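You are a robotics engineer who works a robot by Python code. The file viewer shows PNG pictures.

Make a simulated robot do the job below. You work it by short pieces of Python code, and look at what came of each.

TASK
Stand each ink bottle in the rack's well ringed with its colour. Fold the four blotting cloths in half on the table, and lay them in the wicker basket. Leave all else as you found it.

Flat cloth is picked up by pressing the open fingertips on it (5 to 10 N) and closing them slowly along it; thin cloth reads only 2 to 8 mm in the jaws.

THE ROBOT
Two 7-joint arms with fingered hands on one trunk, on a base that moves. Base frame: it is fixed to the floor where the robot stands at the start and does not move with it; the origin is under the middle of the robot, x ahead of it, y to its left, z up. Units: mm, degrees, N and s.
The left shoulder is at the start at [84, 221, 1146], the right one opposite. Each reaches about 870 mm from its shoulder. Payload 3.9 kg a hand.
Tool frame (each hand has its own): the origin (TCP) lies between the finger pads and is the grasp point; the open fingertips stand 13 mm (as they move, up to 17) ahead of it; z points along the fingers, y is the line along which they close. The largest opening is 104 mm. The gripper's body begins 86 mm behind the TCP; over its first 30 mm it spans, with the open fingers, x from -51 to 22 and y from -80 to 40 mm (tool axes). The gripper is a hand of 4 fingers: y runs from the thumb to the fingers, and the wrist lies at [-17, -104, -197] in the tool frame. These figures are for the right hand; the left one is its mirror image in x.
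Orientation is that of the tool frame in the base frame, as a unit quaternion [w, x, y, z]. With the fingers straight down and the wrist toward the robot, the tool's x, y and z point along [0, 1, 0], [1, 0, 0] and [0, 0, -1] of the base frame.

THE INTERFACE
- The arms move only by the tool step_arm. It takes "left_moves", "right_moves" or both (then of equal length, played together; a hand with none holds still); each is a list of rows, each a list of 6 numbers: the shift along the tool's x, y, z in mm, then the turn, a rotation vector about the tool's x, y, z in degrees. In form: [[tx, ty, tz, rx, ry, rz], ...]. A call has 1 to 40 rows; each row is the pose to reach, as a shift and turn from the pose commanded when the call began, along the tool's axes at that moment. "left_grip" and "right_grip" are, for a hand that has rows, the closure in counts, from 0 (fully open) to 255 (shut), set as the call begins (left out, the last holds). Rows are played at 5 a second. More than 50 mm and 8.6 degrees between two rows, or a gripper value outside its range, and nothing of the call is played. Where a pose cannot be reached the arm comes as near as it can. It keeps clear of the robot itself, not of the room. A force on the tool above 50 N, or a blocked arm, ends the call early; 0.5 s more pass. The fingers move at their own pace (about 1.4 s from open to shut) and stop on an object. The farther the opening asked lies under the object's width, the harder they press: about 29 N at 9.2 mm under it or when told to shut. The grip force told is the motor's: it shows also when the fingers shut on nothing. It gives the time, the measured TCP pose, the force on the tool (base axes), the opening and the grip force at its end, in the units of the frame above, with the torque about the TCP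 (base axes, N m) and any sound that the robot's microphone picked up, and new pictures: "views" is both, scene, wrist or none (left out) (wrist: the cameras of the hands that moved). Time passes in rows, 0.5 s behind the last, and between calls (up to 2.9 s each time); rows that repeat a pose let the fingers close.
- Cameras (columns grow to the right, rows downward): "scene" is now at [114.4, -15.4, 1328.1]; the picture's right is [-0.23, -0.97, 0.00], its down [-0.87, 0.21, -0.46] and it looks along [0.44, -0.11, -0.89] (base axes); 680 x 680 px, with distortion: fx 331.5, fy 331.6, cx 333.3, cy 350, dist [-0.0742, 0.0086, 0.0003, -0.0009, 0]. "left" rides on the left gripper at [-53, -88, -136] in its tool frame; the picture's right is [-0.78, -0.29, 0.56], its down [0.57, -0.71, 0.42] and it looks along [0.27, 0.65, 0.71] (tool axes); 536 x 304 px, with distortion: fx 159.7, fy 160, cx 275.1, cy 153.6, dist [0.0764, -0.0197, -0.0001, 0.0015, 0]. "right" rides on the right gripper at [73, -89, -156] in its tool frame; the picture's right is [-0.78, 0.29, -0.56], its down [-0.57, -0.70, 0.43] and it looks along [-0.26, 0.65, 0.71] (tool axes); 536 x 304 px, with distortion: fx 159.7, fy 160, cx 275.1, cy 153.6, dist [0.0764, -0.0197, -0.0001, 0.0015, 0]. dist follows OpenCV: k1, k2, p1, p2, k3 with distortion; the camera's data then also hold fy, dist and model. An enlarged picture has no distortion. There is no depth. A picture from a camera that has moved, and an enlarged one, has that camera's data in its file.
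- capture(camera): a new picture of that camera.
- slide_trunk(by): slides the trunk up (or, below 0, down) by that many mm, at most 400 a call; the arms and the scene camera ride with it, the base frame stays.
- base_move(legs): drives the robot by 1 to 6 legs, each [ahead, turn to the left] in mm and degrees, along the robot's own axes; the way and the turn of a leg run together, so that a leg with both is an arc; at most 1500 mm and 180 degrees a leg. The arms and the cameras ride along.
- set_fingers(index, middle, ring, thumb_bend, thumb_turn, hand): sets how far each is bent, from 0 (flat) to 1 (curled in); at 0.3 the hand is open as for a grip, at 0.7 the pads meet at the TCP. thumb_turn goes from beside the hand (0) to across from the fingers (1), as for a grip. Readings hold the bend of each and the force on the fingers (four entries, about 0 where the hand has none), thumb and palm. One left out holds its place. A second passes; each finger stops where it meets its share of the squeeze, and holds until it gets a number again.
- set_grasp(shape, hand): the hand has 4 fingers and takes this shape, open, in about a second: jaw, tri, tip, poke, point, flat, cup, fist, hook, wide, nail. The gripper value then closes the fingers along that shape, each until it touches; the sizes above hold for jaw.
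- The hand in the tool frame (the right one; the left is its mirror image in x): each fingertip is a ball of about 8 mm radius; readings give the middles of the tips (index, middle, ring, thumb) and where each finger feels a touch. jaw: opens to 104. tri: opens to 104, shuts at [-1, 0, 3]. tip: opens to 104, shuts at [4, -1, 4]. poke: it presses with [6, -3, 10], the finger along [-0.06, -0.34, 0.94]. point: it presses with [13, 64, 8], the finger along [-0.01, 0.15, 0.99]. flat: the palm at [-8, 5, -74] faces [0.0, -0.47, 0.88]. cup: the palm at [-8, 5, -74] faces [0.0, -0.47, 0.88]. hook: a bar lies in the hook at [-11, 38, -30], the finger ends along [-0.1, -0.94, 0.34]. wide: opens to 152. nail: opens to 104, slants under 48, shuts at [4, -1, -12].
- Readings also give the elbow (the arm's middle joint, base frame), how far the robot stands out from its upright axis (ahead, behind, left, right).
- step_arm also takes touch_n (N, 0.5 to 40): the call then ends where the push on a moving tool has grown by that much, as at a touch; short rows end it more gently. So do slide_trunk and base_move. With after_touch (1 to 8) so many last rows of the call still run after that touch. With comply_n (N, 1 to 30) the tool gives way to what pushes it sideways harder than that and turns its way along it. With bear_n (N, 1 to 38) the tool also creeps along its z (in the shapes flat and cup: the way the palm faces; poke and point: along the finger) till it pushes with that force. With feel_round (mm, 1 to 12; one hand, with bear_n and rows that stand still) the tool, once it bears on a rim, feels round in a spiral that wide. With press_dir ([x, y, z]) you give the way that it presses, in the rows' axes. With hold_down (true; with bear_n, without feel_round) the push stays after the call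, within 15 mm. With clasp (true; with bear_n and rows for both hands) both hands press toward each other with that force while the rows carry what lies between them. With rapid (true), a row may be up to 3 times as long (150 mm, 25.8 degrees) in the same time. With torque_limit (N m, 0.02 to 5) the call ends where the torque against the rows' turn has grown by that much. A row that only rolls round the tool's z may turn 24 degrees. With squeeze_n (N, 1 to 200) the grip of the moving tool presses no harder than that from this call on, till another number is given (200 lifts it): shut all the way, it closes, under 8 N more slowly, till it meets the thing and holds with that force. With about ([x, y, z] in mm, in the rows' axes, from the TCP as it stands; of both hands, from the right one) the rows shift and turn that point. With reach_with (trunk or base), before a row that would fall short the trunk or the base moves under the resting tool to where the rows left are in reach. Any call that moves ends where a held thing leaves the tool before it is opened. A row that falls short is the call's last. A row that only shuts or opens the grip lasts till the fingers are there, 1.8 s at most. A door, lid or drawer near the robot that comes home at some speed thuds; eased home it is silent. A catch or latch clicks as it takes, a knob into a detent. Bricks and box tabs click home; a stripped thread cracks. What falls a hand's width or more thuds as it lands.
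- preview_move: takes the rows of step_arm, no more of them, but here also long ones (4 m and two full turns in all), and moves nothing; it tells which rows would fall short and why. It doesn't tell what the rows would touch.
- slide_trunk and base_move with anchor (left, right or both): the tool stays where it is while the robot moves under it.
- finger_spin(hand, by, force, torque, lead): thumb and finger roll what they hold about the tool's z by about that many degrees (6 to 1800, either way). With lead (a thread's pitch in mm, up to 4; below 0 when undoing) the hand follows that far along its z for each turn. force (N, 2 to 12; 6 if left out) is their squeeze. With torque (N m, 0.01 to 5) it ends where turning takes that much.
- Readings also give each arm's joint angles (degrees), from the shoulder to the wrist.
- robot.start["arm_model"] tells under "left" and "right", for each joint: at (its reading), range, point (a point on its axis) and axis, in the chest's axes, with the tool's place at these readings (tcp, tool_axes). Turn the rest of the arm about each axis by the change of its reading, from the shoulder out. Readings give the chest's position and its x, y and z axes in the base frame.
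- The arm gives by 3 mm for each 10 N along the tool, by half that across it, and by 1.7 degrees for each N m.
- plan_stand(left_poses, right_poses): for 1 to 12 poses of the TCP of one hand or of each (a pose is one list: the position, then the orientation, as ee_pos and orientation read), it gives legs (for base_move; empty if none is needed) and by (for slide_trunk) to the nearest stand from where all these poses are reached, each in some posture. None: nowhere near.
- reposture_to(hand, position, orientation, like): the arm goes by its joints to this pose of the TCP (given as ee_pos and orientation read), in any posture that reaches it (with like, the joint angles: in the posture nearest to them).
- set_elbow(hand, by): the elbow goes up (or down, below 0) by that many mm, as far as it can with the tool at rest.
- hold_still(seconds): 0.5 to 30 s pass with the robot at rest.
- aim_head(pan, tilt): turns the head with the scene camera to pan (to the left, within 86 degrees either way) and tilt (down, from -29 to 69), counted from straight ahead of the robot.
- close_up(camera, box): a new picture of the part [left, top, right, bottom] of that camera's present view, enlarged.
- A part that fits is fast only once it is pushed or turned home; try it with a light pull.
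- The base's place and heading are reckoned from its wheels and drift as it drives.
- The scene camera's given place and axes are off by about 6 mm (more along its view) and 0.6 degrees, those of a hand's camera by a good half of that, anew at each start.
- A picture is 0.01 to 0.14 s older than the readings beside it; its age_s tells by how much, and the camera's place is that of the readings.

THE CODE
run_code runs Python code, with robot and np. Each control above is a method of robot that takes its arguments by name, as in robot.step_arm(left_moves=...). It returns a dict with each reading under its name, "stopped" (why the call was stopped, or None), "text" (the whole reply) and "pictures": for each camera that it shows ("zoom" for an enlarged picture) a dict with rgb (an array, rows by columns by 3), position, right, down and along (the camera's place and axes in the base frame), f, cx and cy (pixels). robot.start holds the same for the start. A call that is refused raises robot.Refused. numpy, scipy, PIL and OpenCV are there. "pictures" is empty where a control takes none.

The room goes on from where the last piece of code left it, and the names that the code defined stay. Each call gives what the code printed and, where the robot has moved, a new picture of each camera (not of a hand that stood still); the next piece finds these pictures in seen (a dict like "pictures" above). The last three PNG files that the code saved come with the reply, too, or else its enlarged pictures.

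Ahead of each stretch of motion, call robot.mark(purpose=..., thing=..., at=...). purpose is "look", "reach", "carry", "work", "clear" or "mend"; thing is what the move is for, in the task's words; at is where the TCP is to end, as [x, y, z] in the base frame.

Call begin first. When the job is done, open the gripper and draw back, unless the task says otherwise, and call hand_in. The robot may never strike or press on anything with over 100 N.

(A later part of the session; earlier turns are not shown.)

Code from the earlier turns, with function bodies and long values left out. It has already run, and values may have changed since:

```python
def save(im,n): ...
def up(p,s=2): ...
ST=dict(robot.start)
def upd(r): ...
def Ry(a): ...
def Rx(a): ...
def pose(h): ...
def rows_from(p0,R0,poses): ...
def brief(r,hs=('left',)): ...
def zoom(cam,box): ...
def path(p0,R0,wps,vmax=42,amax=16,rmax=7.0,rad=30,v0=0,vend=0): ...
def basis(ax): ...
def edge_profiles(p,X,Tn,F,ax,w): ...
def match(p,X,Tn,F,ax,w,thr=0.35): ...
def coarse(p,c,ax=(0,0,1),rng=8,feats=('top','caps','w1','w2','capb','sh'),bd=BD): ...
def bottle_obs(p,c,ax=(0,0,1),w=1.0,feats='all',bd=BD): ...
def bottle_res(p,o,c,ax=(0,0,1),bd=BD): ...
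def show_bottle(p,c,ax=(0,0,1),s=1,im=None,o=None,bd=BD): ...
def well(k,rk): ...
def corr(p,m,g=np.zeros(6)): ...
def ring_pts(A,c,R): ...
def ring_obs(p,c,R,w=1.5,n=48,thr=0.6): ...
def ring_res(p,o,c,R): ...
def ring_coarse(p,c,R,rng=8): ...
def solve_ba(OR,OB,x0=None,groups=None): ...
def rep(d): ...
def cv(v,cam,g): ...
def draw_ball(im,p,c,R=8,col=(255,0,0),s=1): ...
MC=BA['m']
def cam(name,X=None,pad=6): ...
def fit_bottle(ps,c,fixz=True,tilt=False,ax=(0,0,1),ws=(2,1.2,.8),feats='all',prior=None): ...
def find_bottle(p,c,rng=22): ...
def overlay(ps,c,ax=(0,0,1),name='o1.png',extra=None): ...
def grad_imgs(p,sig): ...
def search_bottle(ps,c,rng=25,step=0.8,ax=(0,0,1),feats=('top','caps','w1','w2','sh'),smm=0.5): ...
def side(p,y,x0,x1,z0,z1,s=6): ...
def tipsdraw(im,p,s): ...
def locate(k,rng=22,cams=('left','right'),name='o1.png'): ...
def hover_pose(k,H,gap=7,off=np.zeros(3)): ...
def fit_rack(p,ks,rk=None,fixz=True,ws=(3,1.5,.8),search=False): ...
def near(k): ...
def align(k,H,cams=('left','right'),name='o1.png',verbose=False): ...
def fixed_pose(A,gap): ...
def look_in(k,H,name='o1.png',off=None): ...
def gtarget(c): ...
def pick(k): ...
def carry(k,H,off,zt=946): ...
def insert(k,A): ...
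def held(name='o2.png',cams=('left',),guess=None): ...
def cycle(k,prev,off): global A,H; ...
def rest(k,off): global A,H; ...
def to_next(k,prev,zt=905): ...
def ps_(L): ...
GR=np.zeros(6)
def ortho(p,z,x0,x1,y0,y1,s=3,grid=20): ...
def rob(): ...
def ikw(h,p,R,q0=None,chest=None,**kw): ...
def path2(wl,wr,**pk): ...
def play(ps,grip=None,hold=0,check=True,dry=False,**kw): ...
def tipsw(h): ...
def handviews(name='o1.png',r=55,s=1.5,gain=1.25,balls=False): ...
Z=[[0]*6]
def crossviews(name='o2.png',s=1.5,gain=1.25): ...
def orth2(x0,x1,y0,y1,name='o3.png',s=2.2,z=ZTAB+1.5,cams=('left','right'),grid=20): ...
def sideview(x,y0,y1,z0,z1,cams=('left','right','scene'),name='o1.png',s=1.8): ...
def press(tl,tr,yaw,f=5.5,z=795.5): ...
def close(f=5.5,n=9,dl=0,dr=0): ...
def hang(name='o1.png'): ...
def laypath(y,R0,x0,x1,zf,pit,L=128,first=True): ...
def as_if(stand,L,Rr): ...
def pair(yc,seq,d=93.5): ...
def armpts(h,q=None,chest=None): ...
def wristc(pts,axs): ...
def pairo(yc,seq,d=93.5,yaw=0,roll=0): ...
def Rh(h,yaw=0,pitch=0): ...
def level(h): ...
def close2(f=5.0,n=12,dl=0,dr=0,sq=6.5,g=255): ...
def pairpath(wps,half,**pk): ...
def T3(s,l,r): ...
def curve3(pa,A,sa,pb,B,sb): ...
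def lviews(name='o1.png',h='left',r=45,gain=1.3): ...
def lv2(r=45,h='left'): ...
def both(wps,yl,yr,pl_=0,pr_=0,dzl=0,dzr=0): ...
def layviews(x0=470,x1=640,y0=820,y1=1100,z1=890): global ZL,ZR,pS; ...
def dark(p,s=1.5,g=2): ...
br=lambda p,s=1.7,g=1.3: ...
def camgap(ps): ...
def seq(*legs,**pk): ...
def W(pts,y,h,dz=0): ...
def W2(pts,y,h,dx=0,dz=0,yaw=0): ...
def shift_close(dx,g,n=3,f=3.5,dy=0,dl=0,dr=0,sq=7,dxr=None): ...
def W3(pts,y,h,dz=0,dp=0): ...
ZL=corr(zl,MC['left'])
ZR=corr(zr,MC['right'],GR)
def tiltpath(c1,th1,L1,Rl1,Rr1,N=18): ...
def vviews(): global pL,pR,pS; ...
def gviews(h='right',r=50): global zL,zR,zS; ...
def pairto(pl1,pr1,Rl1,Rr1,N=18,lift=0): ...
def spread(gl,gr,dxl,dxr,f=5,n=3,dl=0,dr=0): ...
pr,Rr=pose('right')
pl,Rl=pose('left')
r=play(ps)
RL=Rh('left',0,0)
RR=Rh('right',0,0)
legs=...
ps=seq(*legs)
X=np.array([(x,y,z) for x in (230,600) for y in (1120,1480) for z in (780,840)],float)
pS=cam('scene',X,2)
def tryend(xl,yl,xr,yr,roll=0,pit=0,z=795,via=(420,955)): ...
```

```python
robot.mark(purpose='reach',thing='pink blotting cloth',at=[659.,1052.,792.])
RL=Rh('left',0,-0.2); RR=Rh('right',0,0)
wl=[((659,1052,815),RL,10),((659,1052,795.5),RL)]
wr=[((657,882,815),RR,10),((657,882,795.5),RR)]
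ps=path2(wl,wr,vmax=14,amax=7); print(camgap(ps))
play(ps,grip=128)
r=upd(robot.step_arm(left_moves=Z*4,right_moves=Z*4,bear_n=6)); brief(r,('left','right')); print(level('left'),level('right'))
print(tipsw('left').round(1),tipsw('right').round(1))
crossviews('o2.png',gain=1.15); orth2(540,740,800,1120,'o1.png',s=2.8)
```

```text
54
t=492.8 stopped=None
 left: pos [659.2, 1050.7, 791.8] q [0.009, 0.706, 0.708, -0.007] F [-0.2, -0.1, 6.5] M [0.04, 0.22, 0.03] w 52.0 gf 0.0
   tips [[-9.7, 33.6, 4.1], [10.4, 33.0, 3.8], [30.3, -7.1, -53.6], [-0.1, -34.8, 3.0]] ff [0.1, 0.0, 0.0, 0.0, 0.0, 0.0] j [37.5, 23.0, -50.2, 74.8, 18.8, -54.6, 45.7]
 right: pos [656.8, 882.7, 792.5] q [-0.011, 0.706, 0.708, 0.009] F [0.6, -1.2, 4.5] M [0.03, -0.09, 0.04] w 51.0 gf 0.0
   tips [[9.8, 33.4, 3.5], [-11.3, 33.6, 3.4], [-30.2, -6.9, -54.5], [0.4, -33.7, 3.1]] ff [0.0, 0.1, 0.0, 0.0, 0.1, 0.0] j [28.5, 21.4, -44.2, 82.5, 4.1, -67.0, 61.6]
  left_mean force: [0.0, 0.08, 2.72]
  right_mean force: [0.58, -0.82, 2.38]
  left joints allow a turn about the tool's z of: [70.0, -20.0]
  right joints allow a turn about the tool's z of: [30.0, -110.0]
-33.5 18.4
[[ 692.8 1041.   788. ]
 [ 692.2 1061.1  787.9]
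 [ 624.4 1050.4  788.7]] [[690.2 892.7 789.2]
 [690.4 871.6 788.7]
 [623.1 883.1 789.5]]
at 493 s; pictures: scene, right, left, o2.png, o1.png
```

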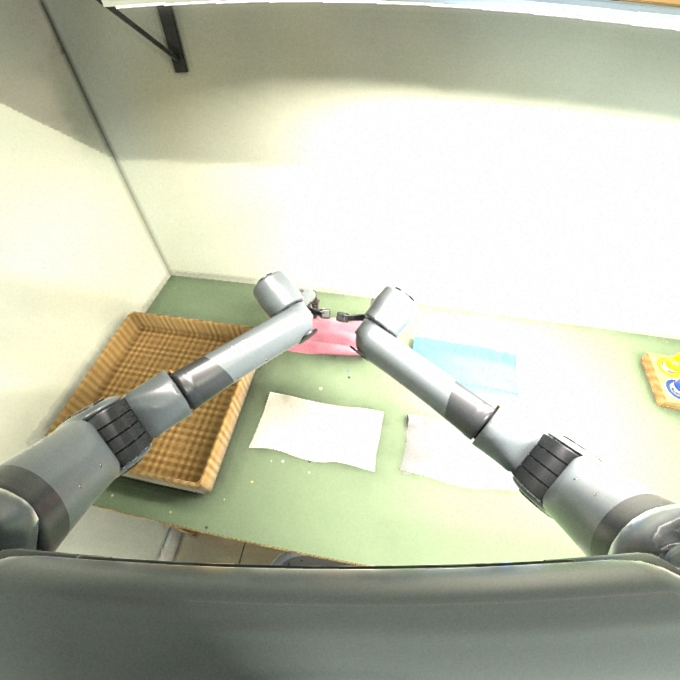

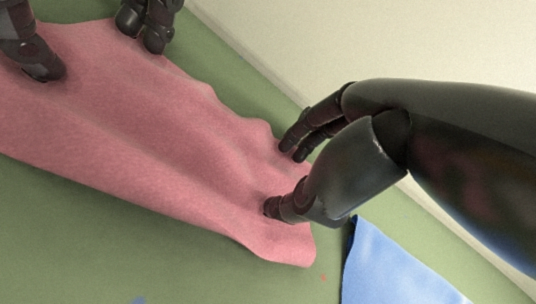

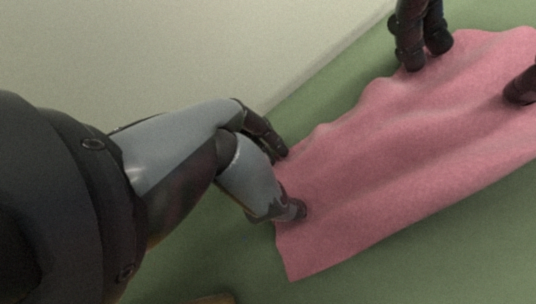

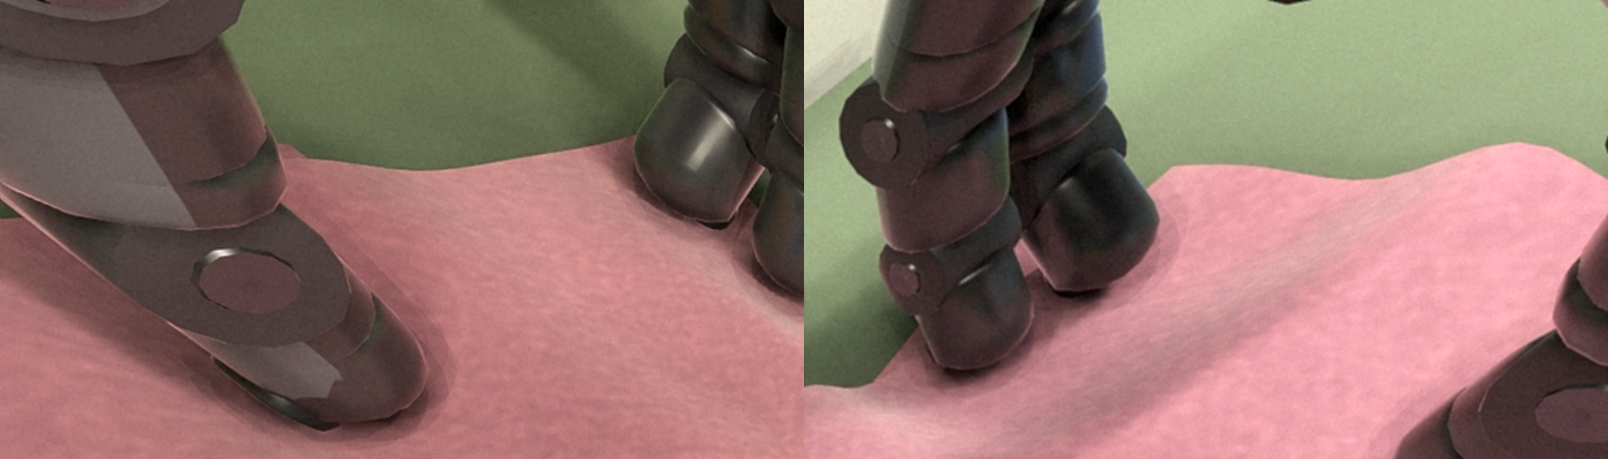

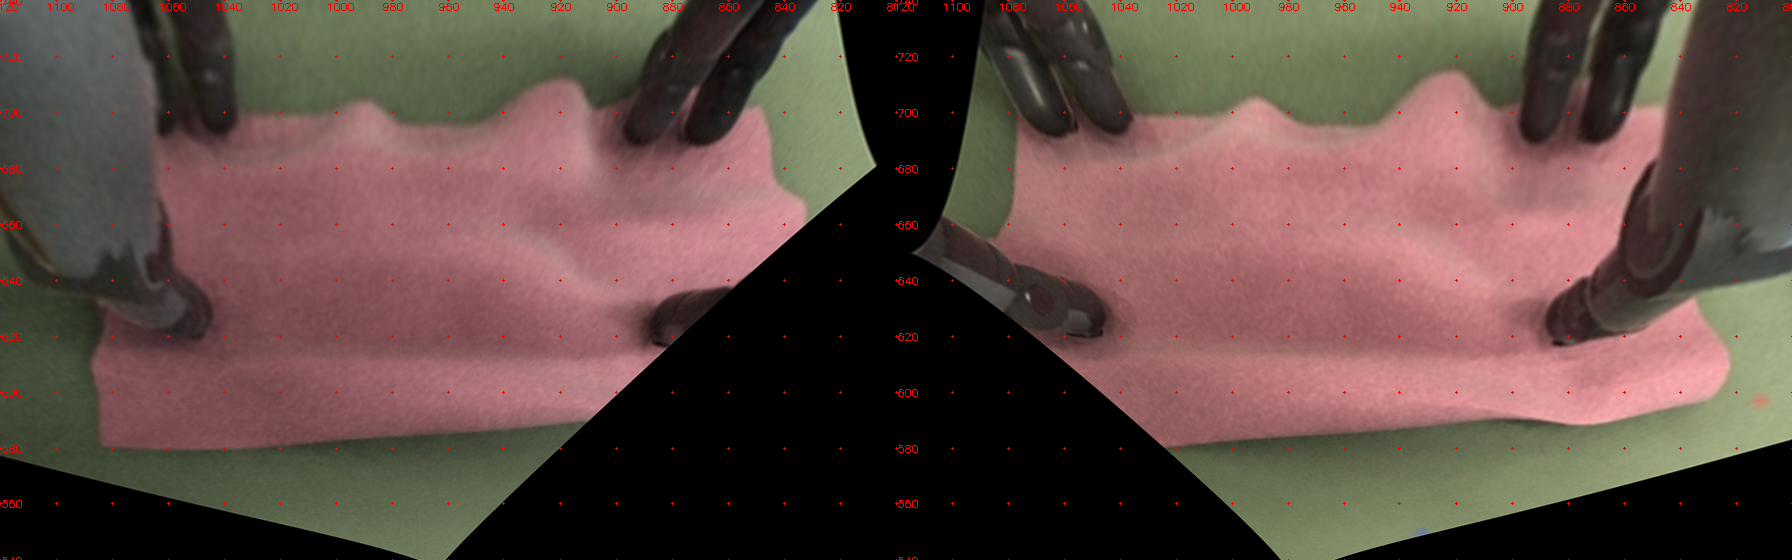

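```python
robot.mark(purpose='work',thing='pink blotting cloth',at=[659.,1051.,791.])
pl,Rl=pose('left'); pr,Rr=pose('right')
r=upd(robot.step_arm(left_moves=rows_from(pl,Rl,[(pl,Ry(1.0)@Rl)]*2),right_moves=rows_from(pr,Rr,[(pr,Ry(-1.0)@Rr)]*2),bear_n=6))
print(level('left'),level('right'),ST['left_ft_force'],ST['right_ft_force'])
r=upd(robot.step_arm(left_moves=Z*5,right_moves=Z*5,bear_n=6,left_grip=170,right_grip=170,squeeze_n=5)); 
brief(r,('left','right')); print(level('left'),level('right'))
crossviews('o2.png',gain=1.15); orth2(540,740,800,1120,'o1.png',s=2.8)
```

```text
29.9 -1.1 [0.2, 1.0, 3.6] [-0.2, -2.0, 6.8]
t=495.5 stopped=None
 left: pos [658.9, 1050.8, 791.7] q [0.001, 0.706, 0.708, -0.012] F [-0.3, -0.2, 5.7] M [0.02, 0.12, 0.01] w 29.8 gf 1.4
   tips [[-8.4, 20.9, 3.8], [10.8, 23.6, 2.5], [30.0, -5.4, -60.8], [-0.5, -23.3, 3.2]] ff [0.1, 0.0, 0.0, 0.0, 0.1, 0.0] j [38.1, 22.7, -50.2, 74.2, 19.8, -55.5, 45.0]
 right: pos [655.3, 883.2, 792.4] q [-0.009, 0.706, 0.708, 0.013] F [-1.0, -0.5, 5.7] M [0.08, 0.19, 0.05] w 32.5 gf 1.9
   tips [[8.9, 21.3, 3.7], [-11.0, 22.1, 2.7], [-29.6, -6.4, -59.5], [-0.1, -25.7, 1.6]] ff [0.0, 0.1, 0.0, 0.1, 0.1, 0.0] j [28.0, 21.5, -44.3, 82.9, 3.4, -66.6, 61.9]
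  left_mean force: [0.04, 0.04, 5.66]
  right_mean force: [-0.62, -0.77, 5.71]
  left joints allow a turn about the tool's z of: [70.0, -20.0]
  right joints allow a turn about the tool's z of: [30.0, -110.0]
-20.4 -31.2
at 495 s; pictures: scene, right, left, o2.png, o1.png
```

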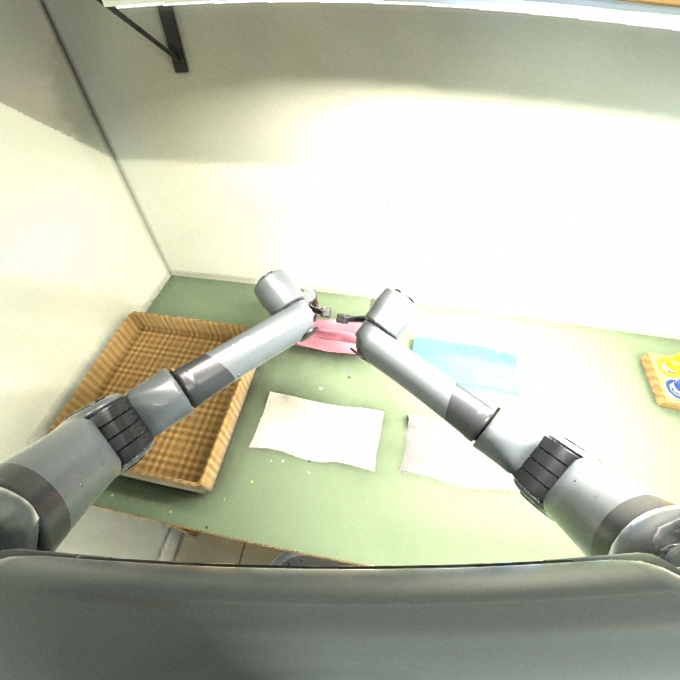

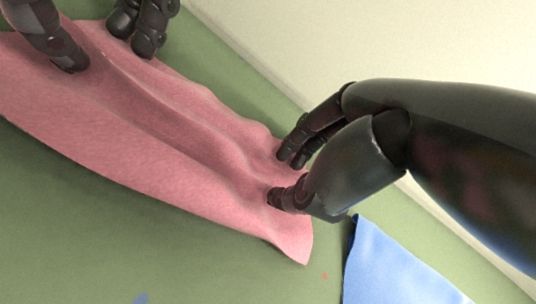

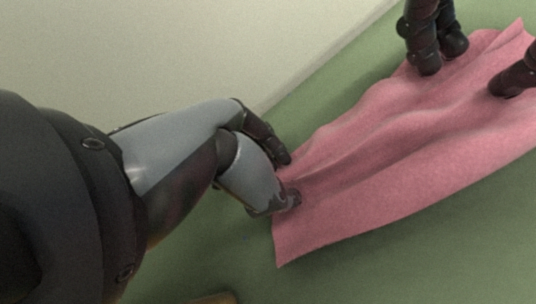

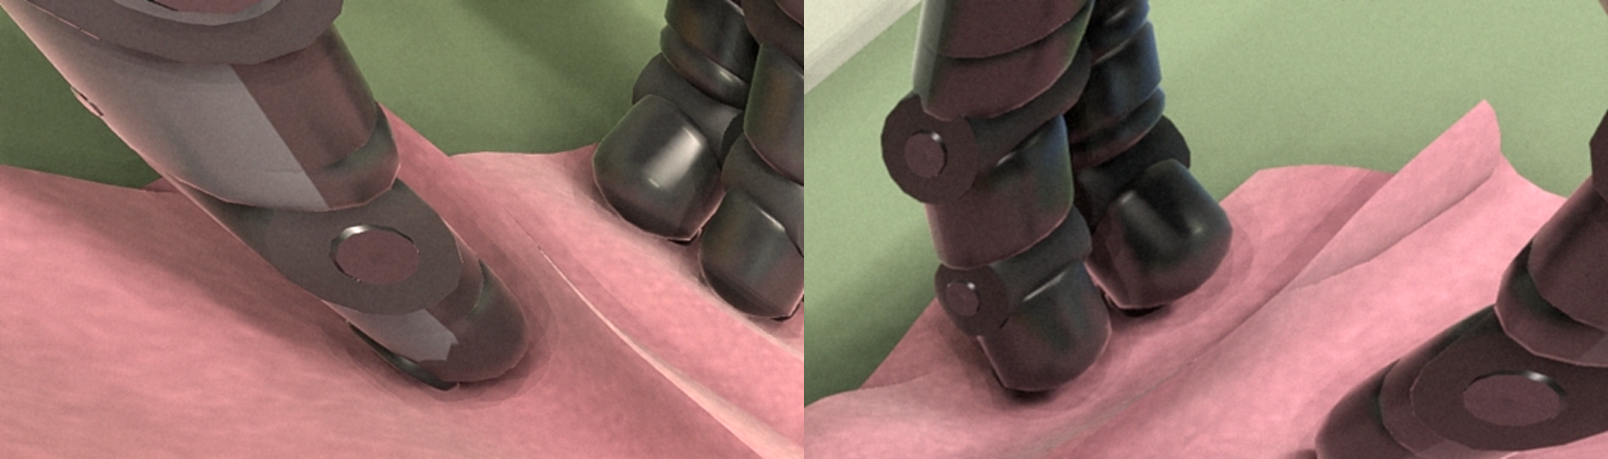

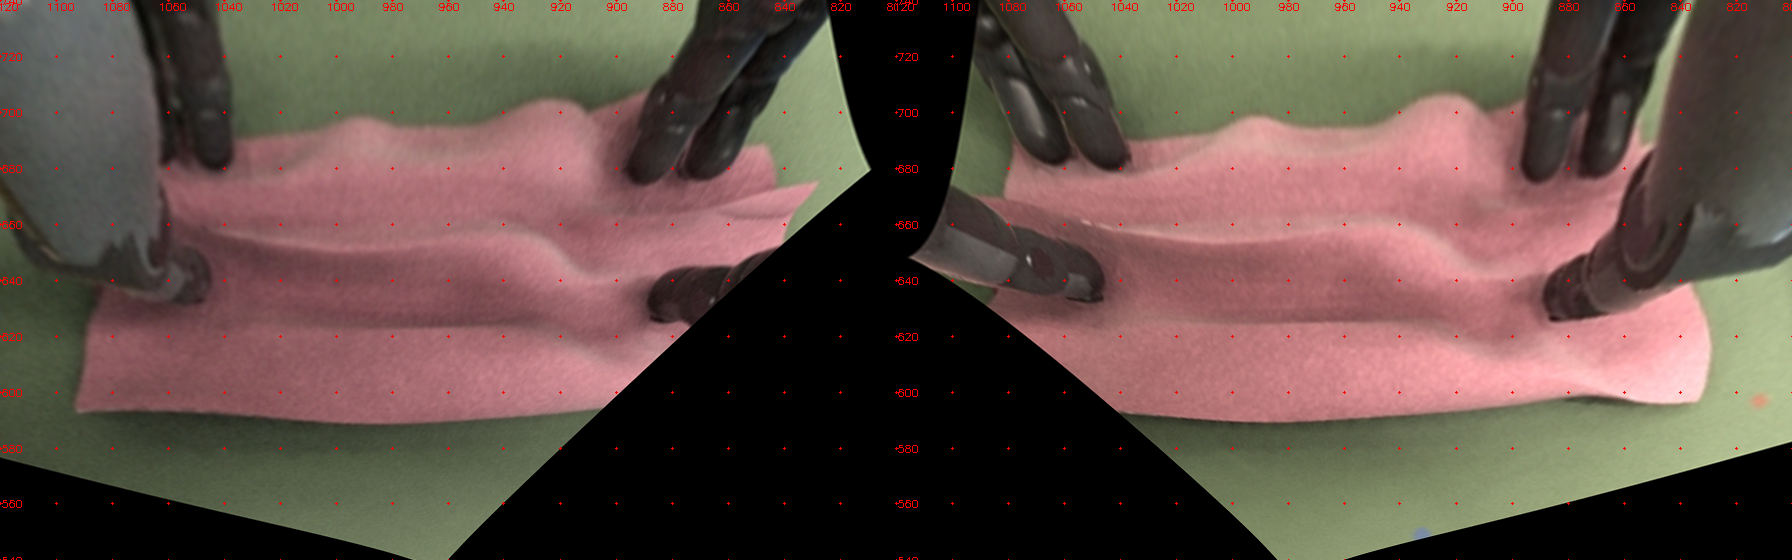

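```python
pl,Rl=pose('left'); pr,Rr=pose('right')
print(play({'left':[(pl+[15,0,0],Rl)],'right':[(pr+[20,0,0],Rr)]},dry=True)[:80])
r=upd(robot.step_arm(left_moves=rows_from(pl,Rl,[(pl,Ry(0.3)@Rl)]*2),right_moves=rows_from(pr,Rr,[(pr,Ry(0.6)@Rr)]*2),bear_n=7))
print(level('left'),level('right'),ST['left_ft_force'],ST['right_ft_force'])
r=shift_close(6,212,n=4,f=7,sq=7,dxr=11); print(ST['stopped'],level('left'),level('right'),tipsw('left')[:,0].round(),tipsw('right')[:,0].round())
crossviews('o2.png',gain=1.15); orth2(540,740,800,1120,'o1.png',s=2.8)
```

```text
every row is in reach
left fingertips at the last pose, as now bent (base frame)
-21.4 -13.4 [-0.2, -0.3, 6.9] [0.3, -0.3, 5.5]
None -7.9 1.8 [678. 680. 650.] [679. 680. 654.]
at 498 s; pictures: scene, right, left, o2.png, o1.png
```

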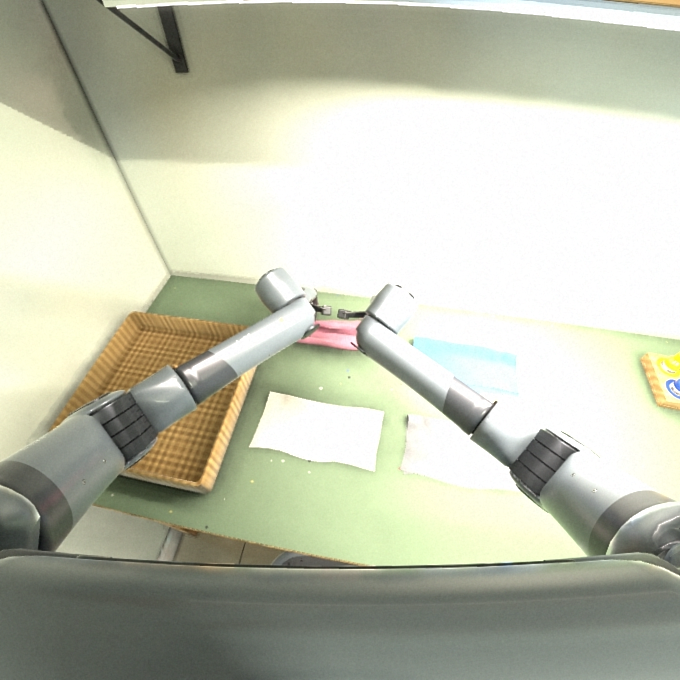

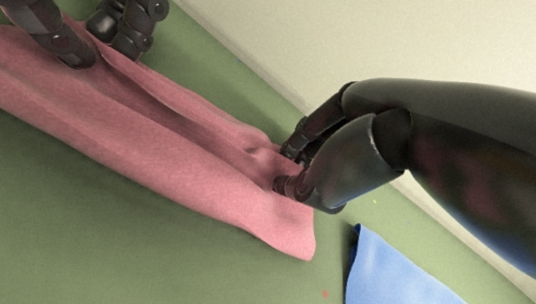

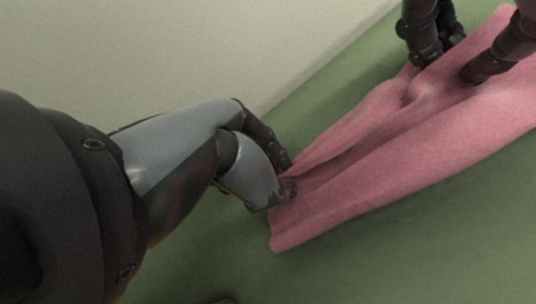

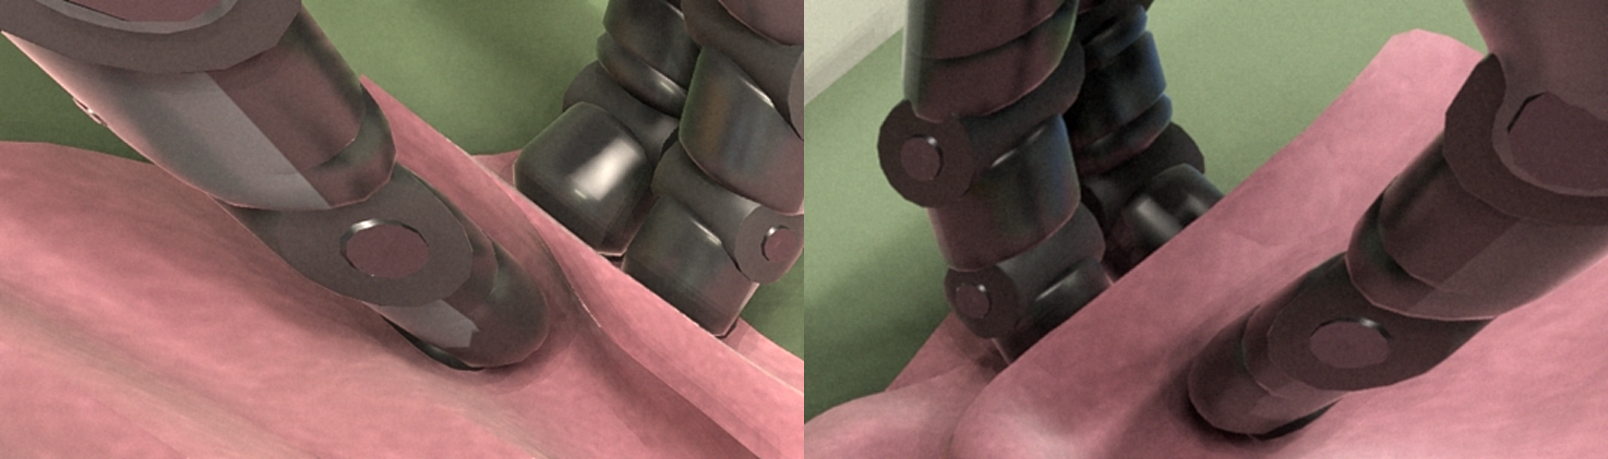

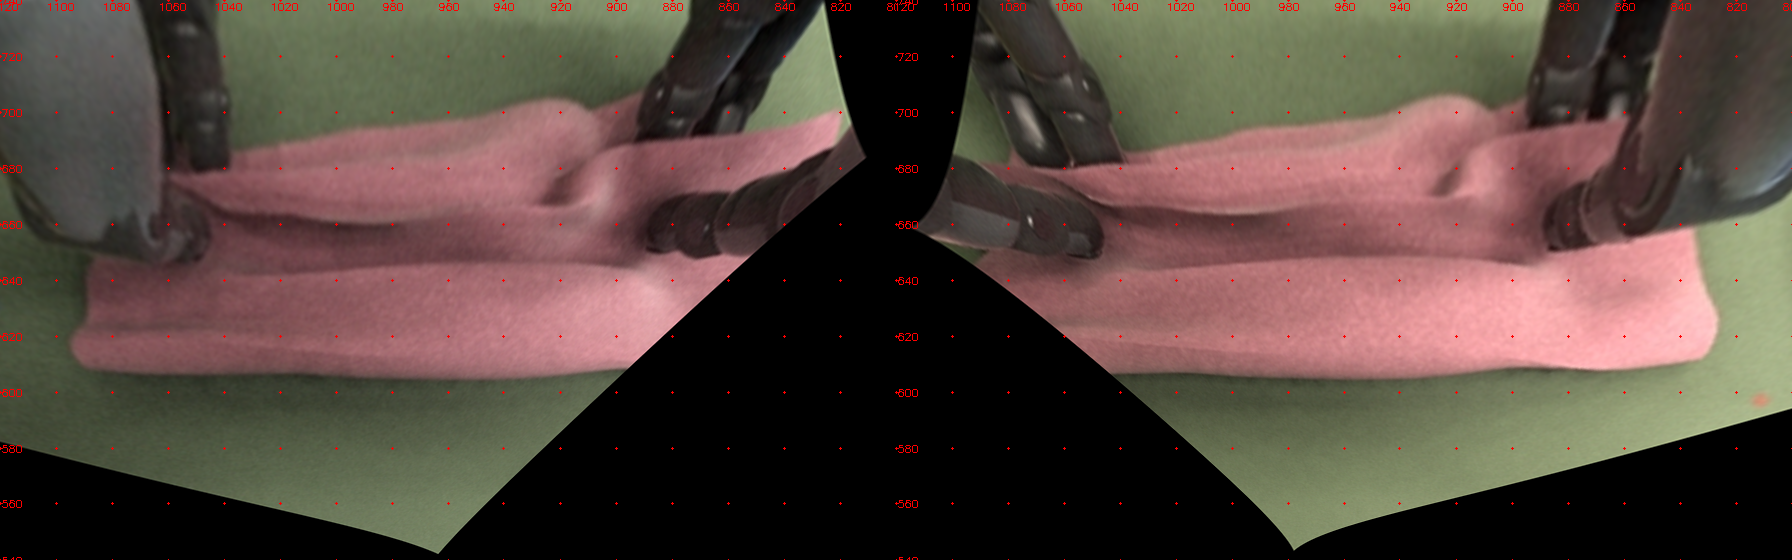

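```python
r=shift_close(3,255,n=5,f=6,sq=20); print(ST['stopped'],ST['left_fingertips'],ST['right_fingertips'])
pl,Rl=pose('left'); pr,Rr=pose('right')
robot.mark(purpose='carry',thing='pink blotting cloth',at=[float(pl[0]-4),float(pl[1]),826.])
ps=path2([(pl+[-4,-1,34],Rh('left',0,3))],[(pr+[-4,1,34],Rh('right',0,8))],vmax=10,amax=4)
r=play(ps,hold=1); brief(r,('left','right'))
layviews(600,720,830,1100,830)
```

```text
None [[-7.6, 6.8, 2.6], [11.3, 7.0, 1.9], [29.7, -5.1, -63.7], [-0.5, -7.5, 1.4]] [[6.4, 6.1, 3.3], [-11.1, 4.8, 1.7], [-29.6, -4.9, -64.3], [-0.2, -7.7, 0.6]]
t=501.6 stopped=None
 left: pos [664.6, 1050.2, 819.9] q [-0.015, 0.706, 0.708, -0.028] F [0.1, 0.1, 0.0] M [-0.01, 0.02, -0.01] w 1.0 gf 20.4
   tips [[-6.8, 8.0, 3.8], [10.5, 5.6, 3.7], [29.7, -5.1, -63.7], [-0.5, -6.7, 1.9]] ff [0.0, 0.0, 0.1, 0.0, 0.1, 0.0] j [40.9, 23.0, -48.4, 75.8, 24.3, -61.3, 42.6]
 right: pos [667.1, 883.9, 820.8] q [-0.064, 0.706, 0.704, -0.046] F [0.1, -0.5, -0.2] M [0.07, 0.0, 0.02] w 0.0 gf 20.3
   tips [[7.4, 6.1, 3.7], [-10.7, 4.0, 3.6], [-29.6, -4.9, -64.3], [0.7, -6.7, 1.4]] ff [0.0, 0.0, 0.1, 0.0, 0.0, 0.0] j [34.8, 20.0, -39.9, 79.9, 15.6, -75.6, 54.7]
  left joints allow a turn about the tool's z of: [70.0, -20.0]
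  right joints allow a turn about the tool's z of: [20.0, -100.0]
at 502 s; pictures: scene, right, left, o3.png, o1.png, o2.png
```

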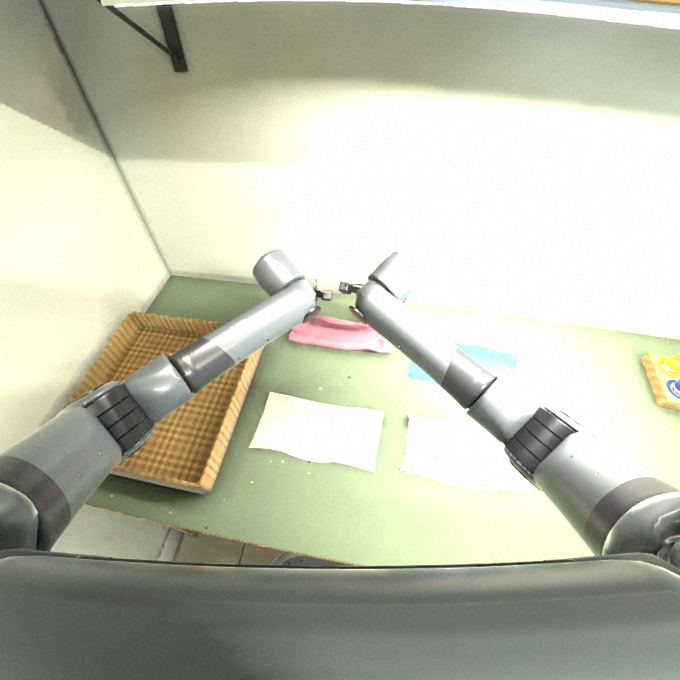

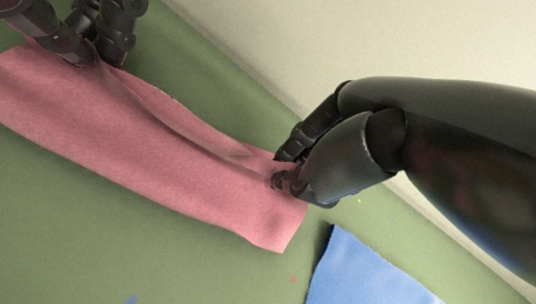

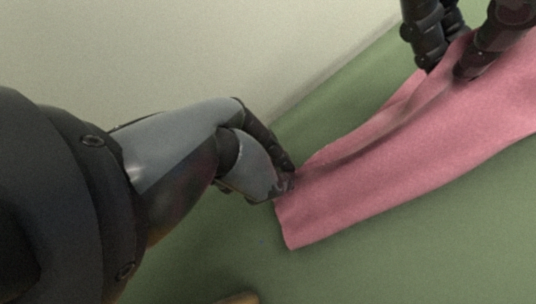

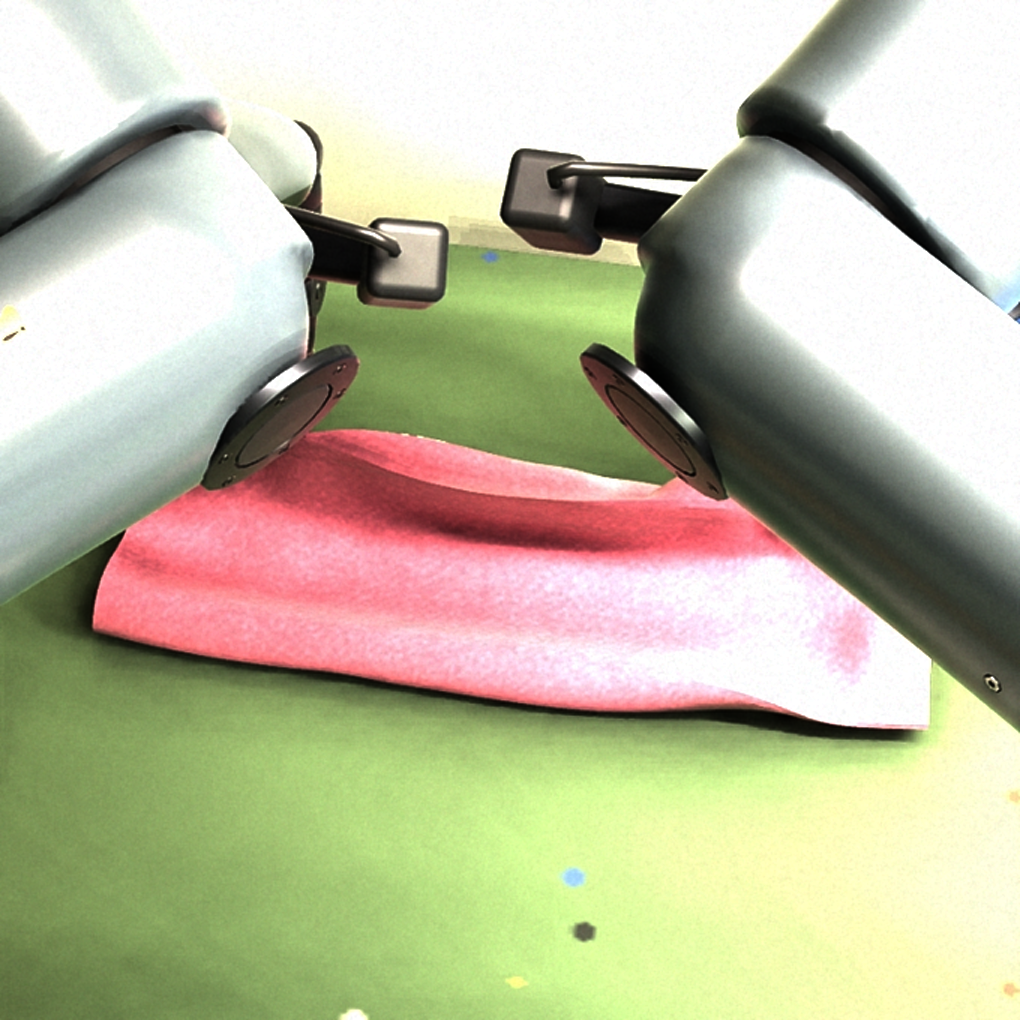

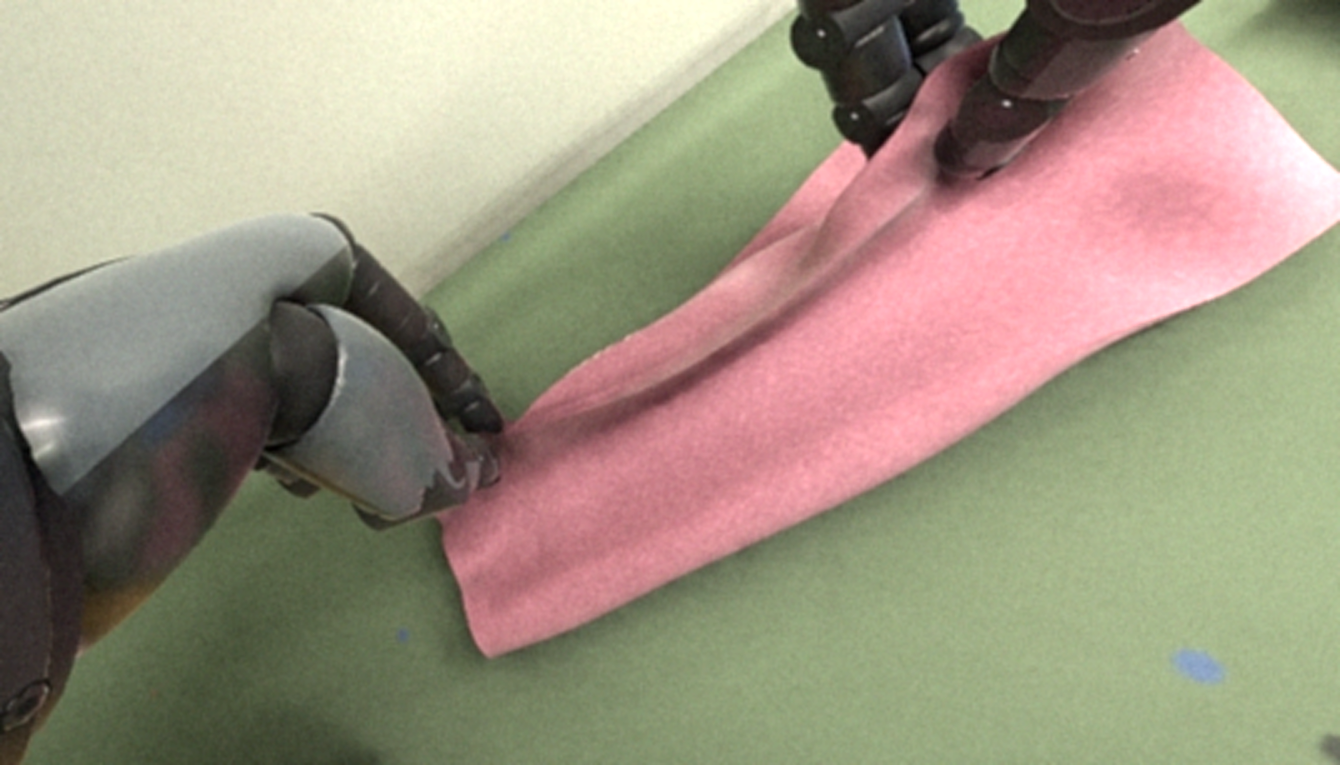

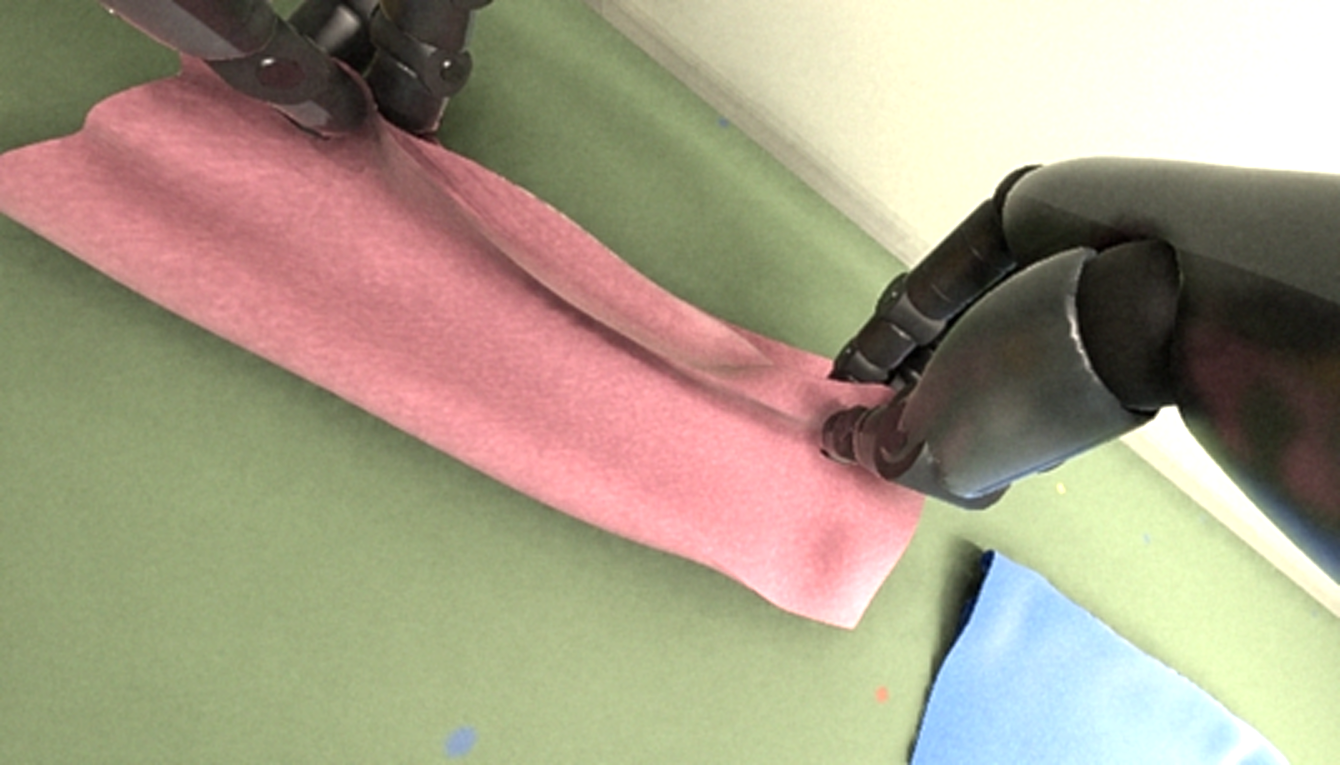

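```python
curve3(ZR,[(440,145),(520,187),(600,245),(680,298),(735,322),(790,344),(830,357)],2.5,ZL,[(520,420),(580,363),(650,322),(720,274),(770,220),(810,175),(845,142),(880,105)],2.5)
a=corr(zoom('left',[385,0,535,110]),MC['left']); b=corr(zoom('right',[0,0,170,110]),MC['right'],GR)
c=corr(zoom('right',[170,100,320,210]),MC['right'],GR); d=corr(zoom('left',[260,110,380,200]),MC['left'])
def sq(p,w=900,g=1.3):
    im=br(p,w/p['rgb'].shape[1],g); return im
def tile(ims):
    H=max(i.shape[0] for i in ims); return np.hstack([np.pad(i,((0,H-i.shape[0]),(0,0),(0,0))) for i in ims])
save(tile([sq(a),sq(b)]),'o1.png'); save(tile([sq(c),sq(d)]),'o2.png')
```

```text
(440, 145) [622.7 969.2 904.5] [0.0, 0.0]
(520, 187) [626.6 965.  899.3] [0.0, 0.0]
(600, 245) [663.5 977.5 828.7] [0.0, 0.0]
(680, 298) [670.1 953.8 817.4] [0.2, 0.2]
(735, 322) [682.  935.1 803.2] [0.0, 0.0]
(790, 344) [702.7 908.7 778.7] [0.0, 0.0]
(830, 357) [703.4 891.7 788.1] [0.0, 0.0]
at 502 s; pictures: o1.png, o2.png
```

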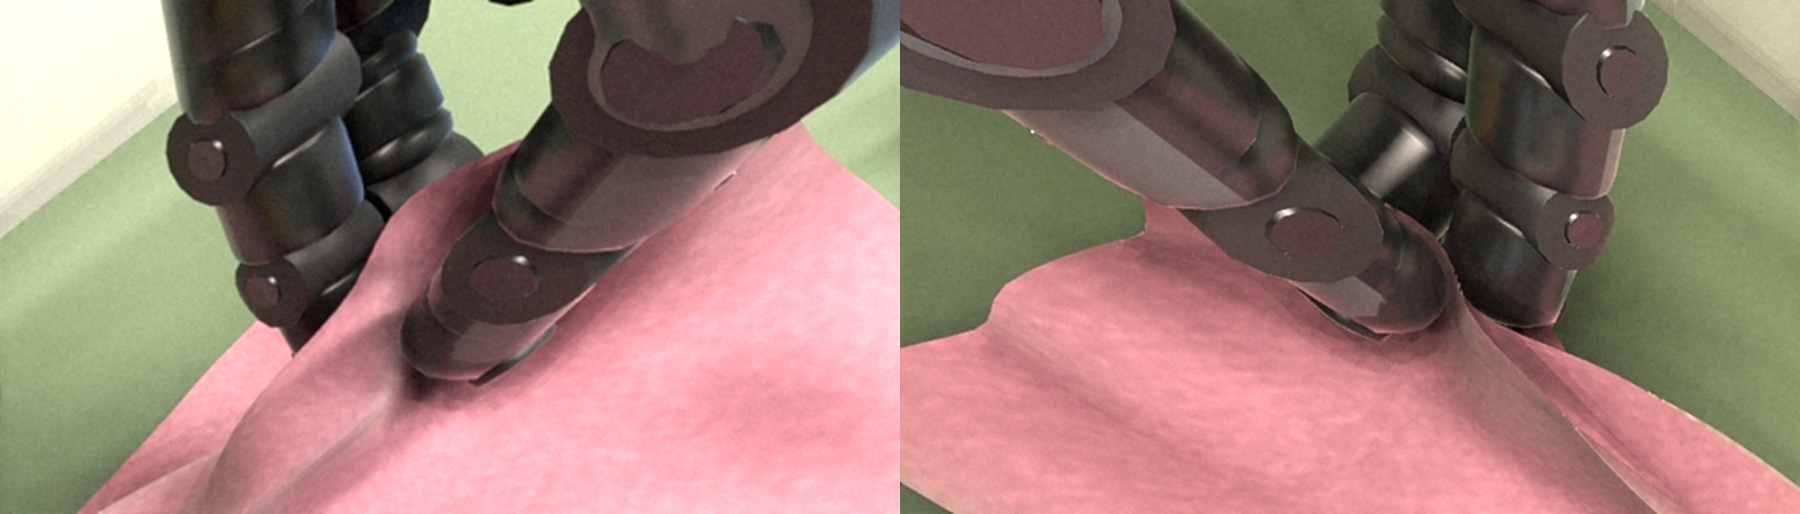

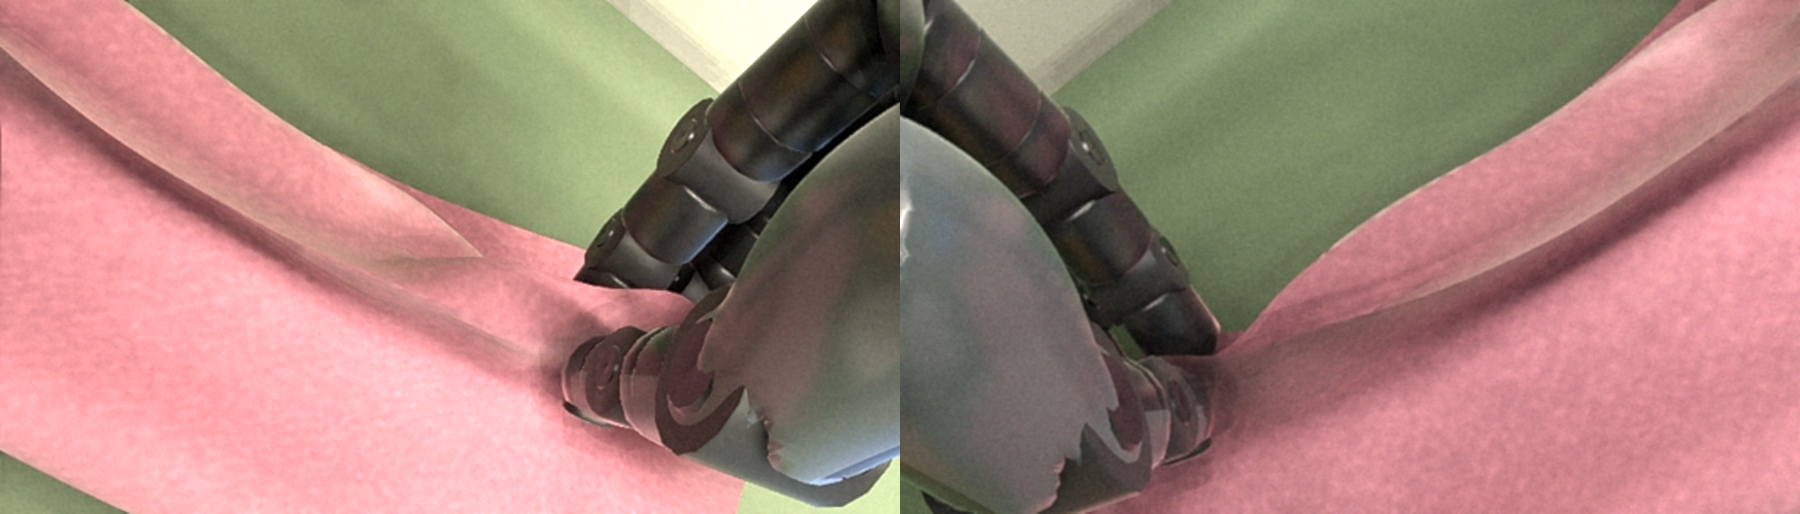

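```python
robot.mark(purpose='mend',thing='pink blotting cloth',at=[668.,884.,806.])
pr,Rr=pose('right')
play({'right':path(pr,Rr,[((668,884,801),Rh('right',0,2))],vmax=10,amax=6)})
pr,Rr=pose('right')
r=play({'right':[(pr,Rr),(pr+[0,0,3],Rr),(pr+[0,-1,8],Rh('right',0,0)),(pr+[0,-1,10],Rh('right',0,0))]},grip=135,hold=1); brief(r,('left','right'))
crossviews('o2.png',gain=1.15); orth2(560,760,800,1120,'o1.png',s=2.8)
```

```text
t=504.8 stopped=None
 left: pos [664.5, 1050.5, 819.6] q [-0.014, 0.706, 0.708, -0.028] F [0.1, 0.0, 0.2] M [0.01, 0.02, 0.01] w 1.0 gf 20.4
   tips [[-7.2, 7.0, 3.5], [10.5, 5.6, 3.7], [29.7, -5.1, -63.7], [-0.5, -6.7, 1.9]] ff [0.0, 0.0, 0.1, 0.1, 0.0, 0.0] j [40.9, 23.0, -48.4, 75.8, 24.3, -61.3, 42.5]
 right: pos [668.0, 882.8, 810.6] q [-0.014, 0.708, 0.706, 0.006] F [0.1, -0.4, 0.0] M [0.06, 0.01, 0.03] w 48.4 gf 0.1
   tips [[10.3, 31.8, 3.3], [-11.3, 32.4, 4.3], [-29.9, -7.0, -54.2], [0.1, -33.5, 2.9]] ff [0.0, 0.0, 0.1, 0.0, 0.0, 0.0] j [30.2, 21.1, -42.3, 82.7, 5.8, -69.1, 59.6]
  right joints allow a turn about the tool's z of: [30.0, -110.0]
at 506 s; pictures: scene, right, o2.png, o1.png
```

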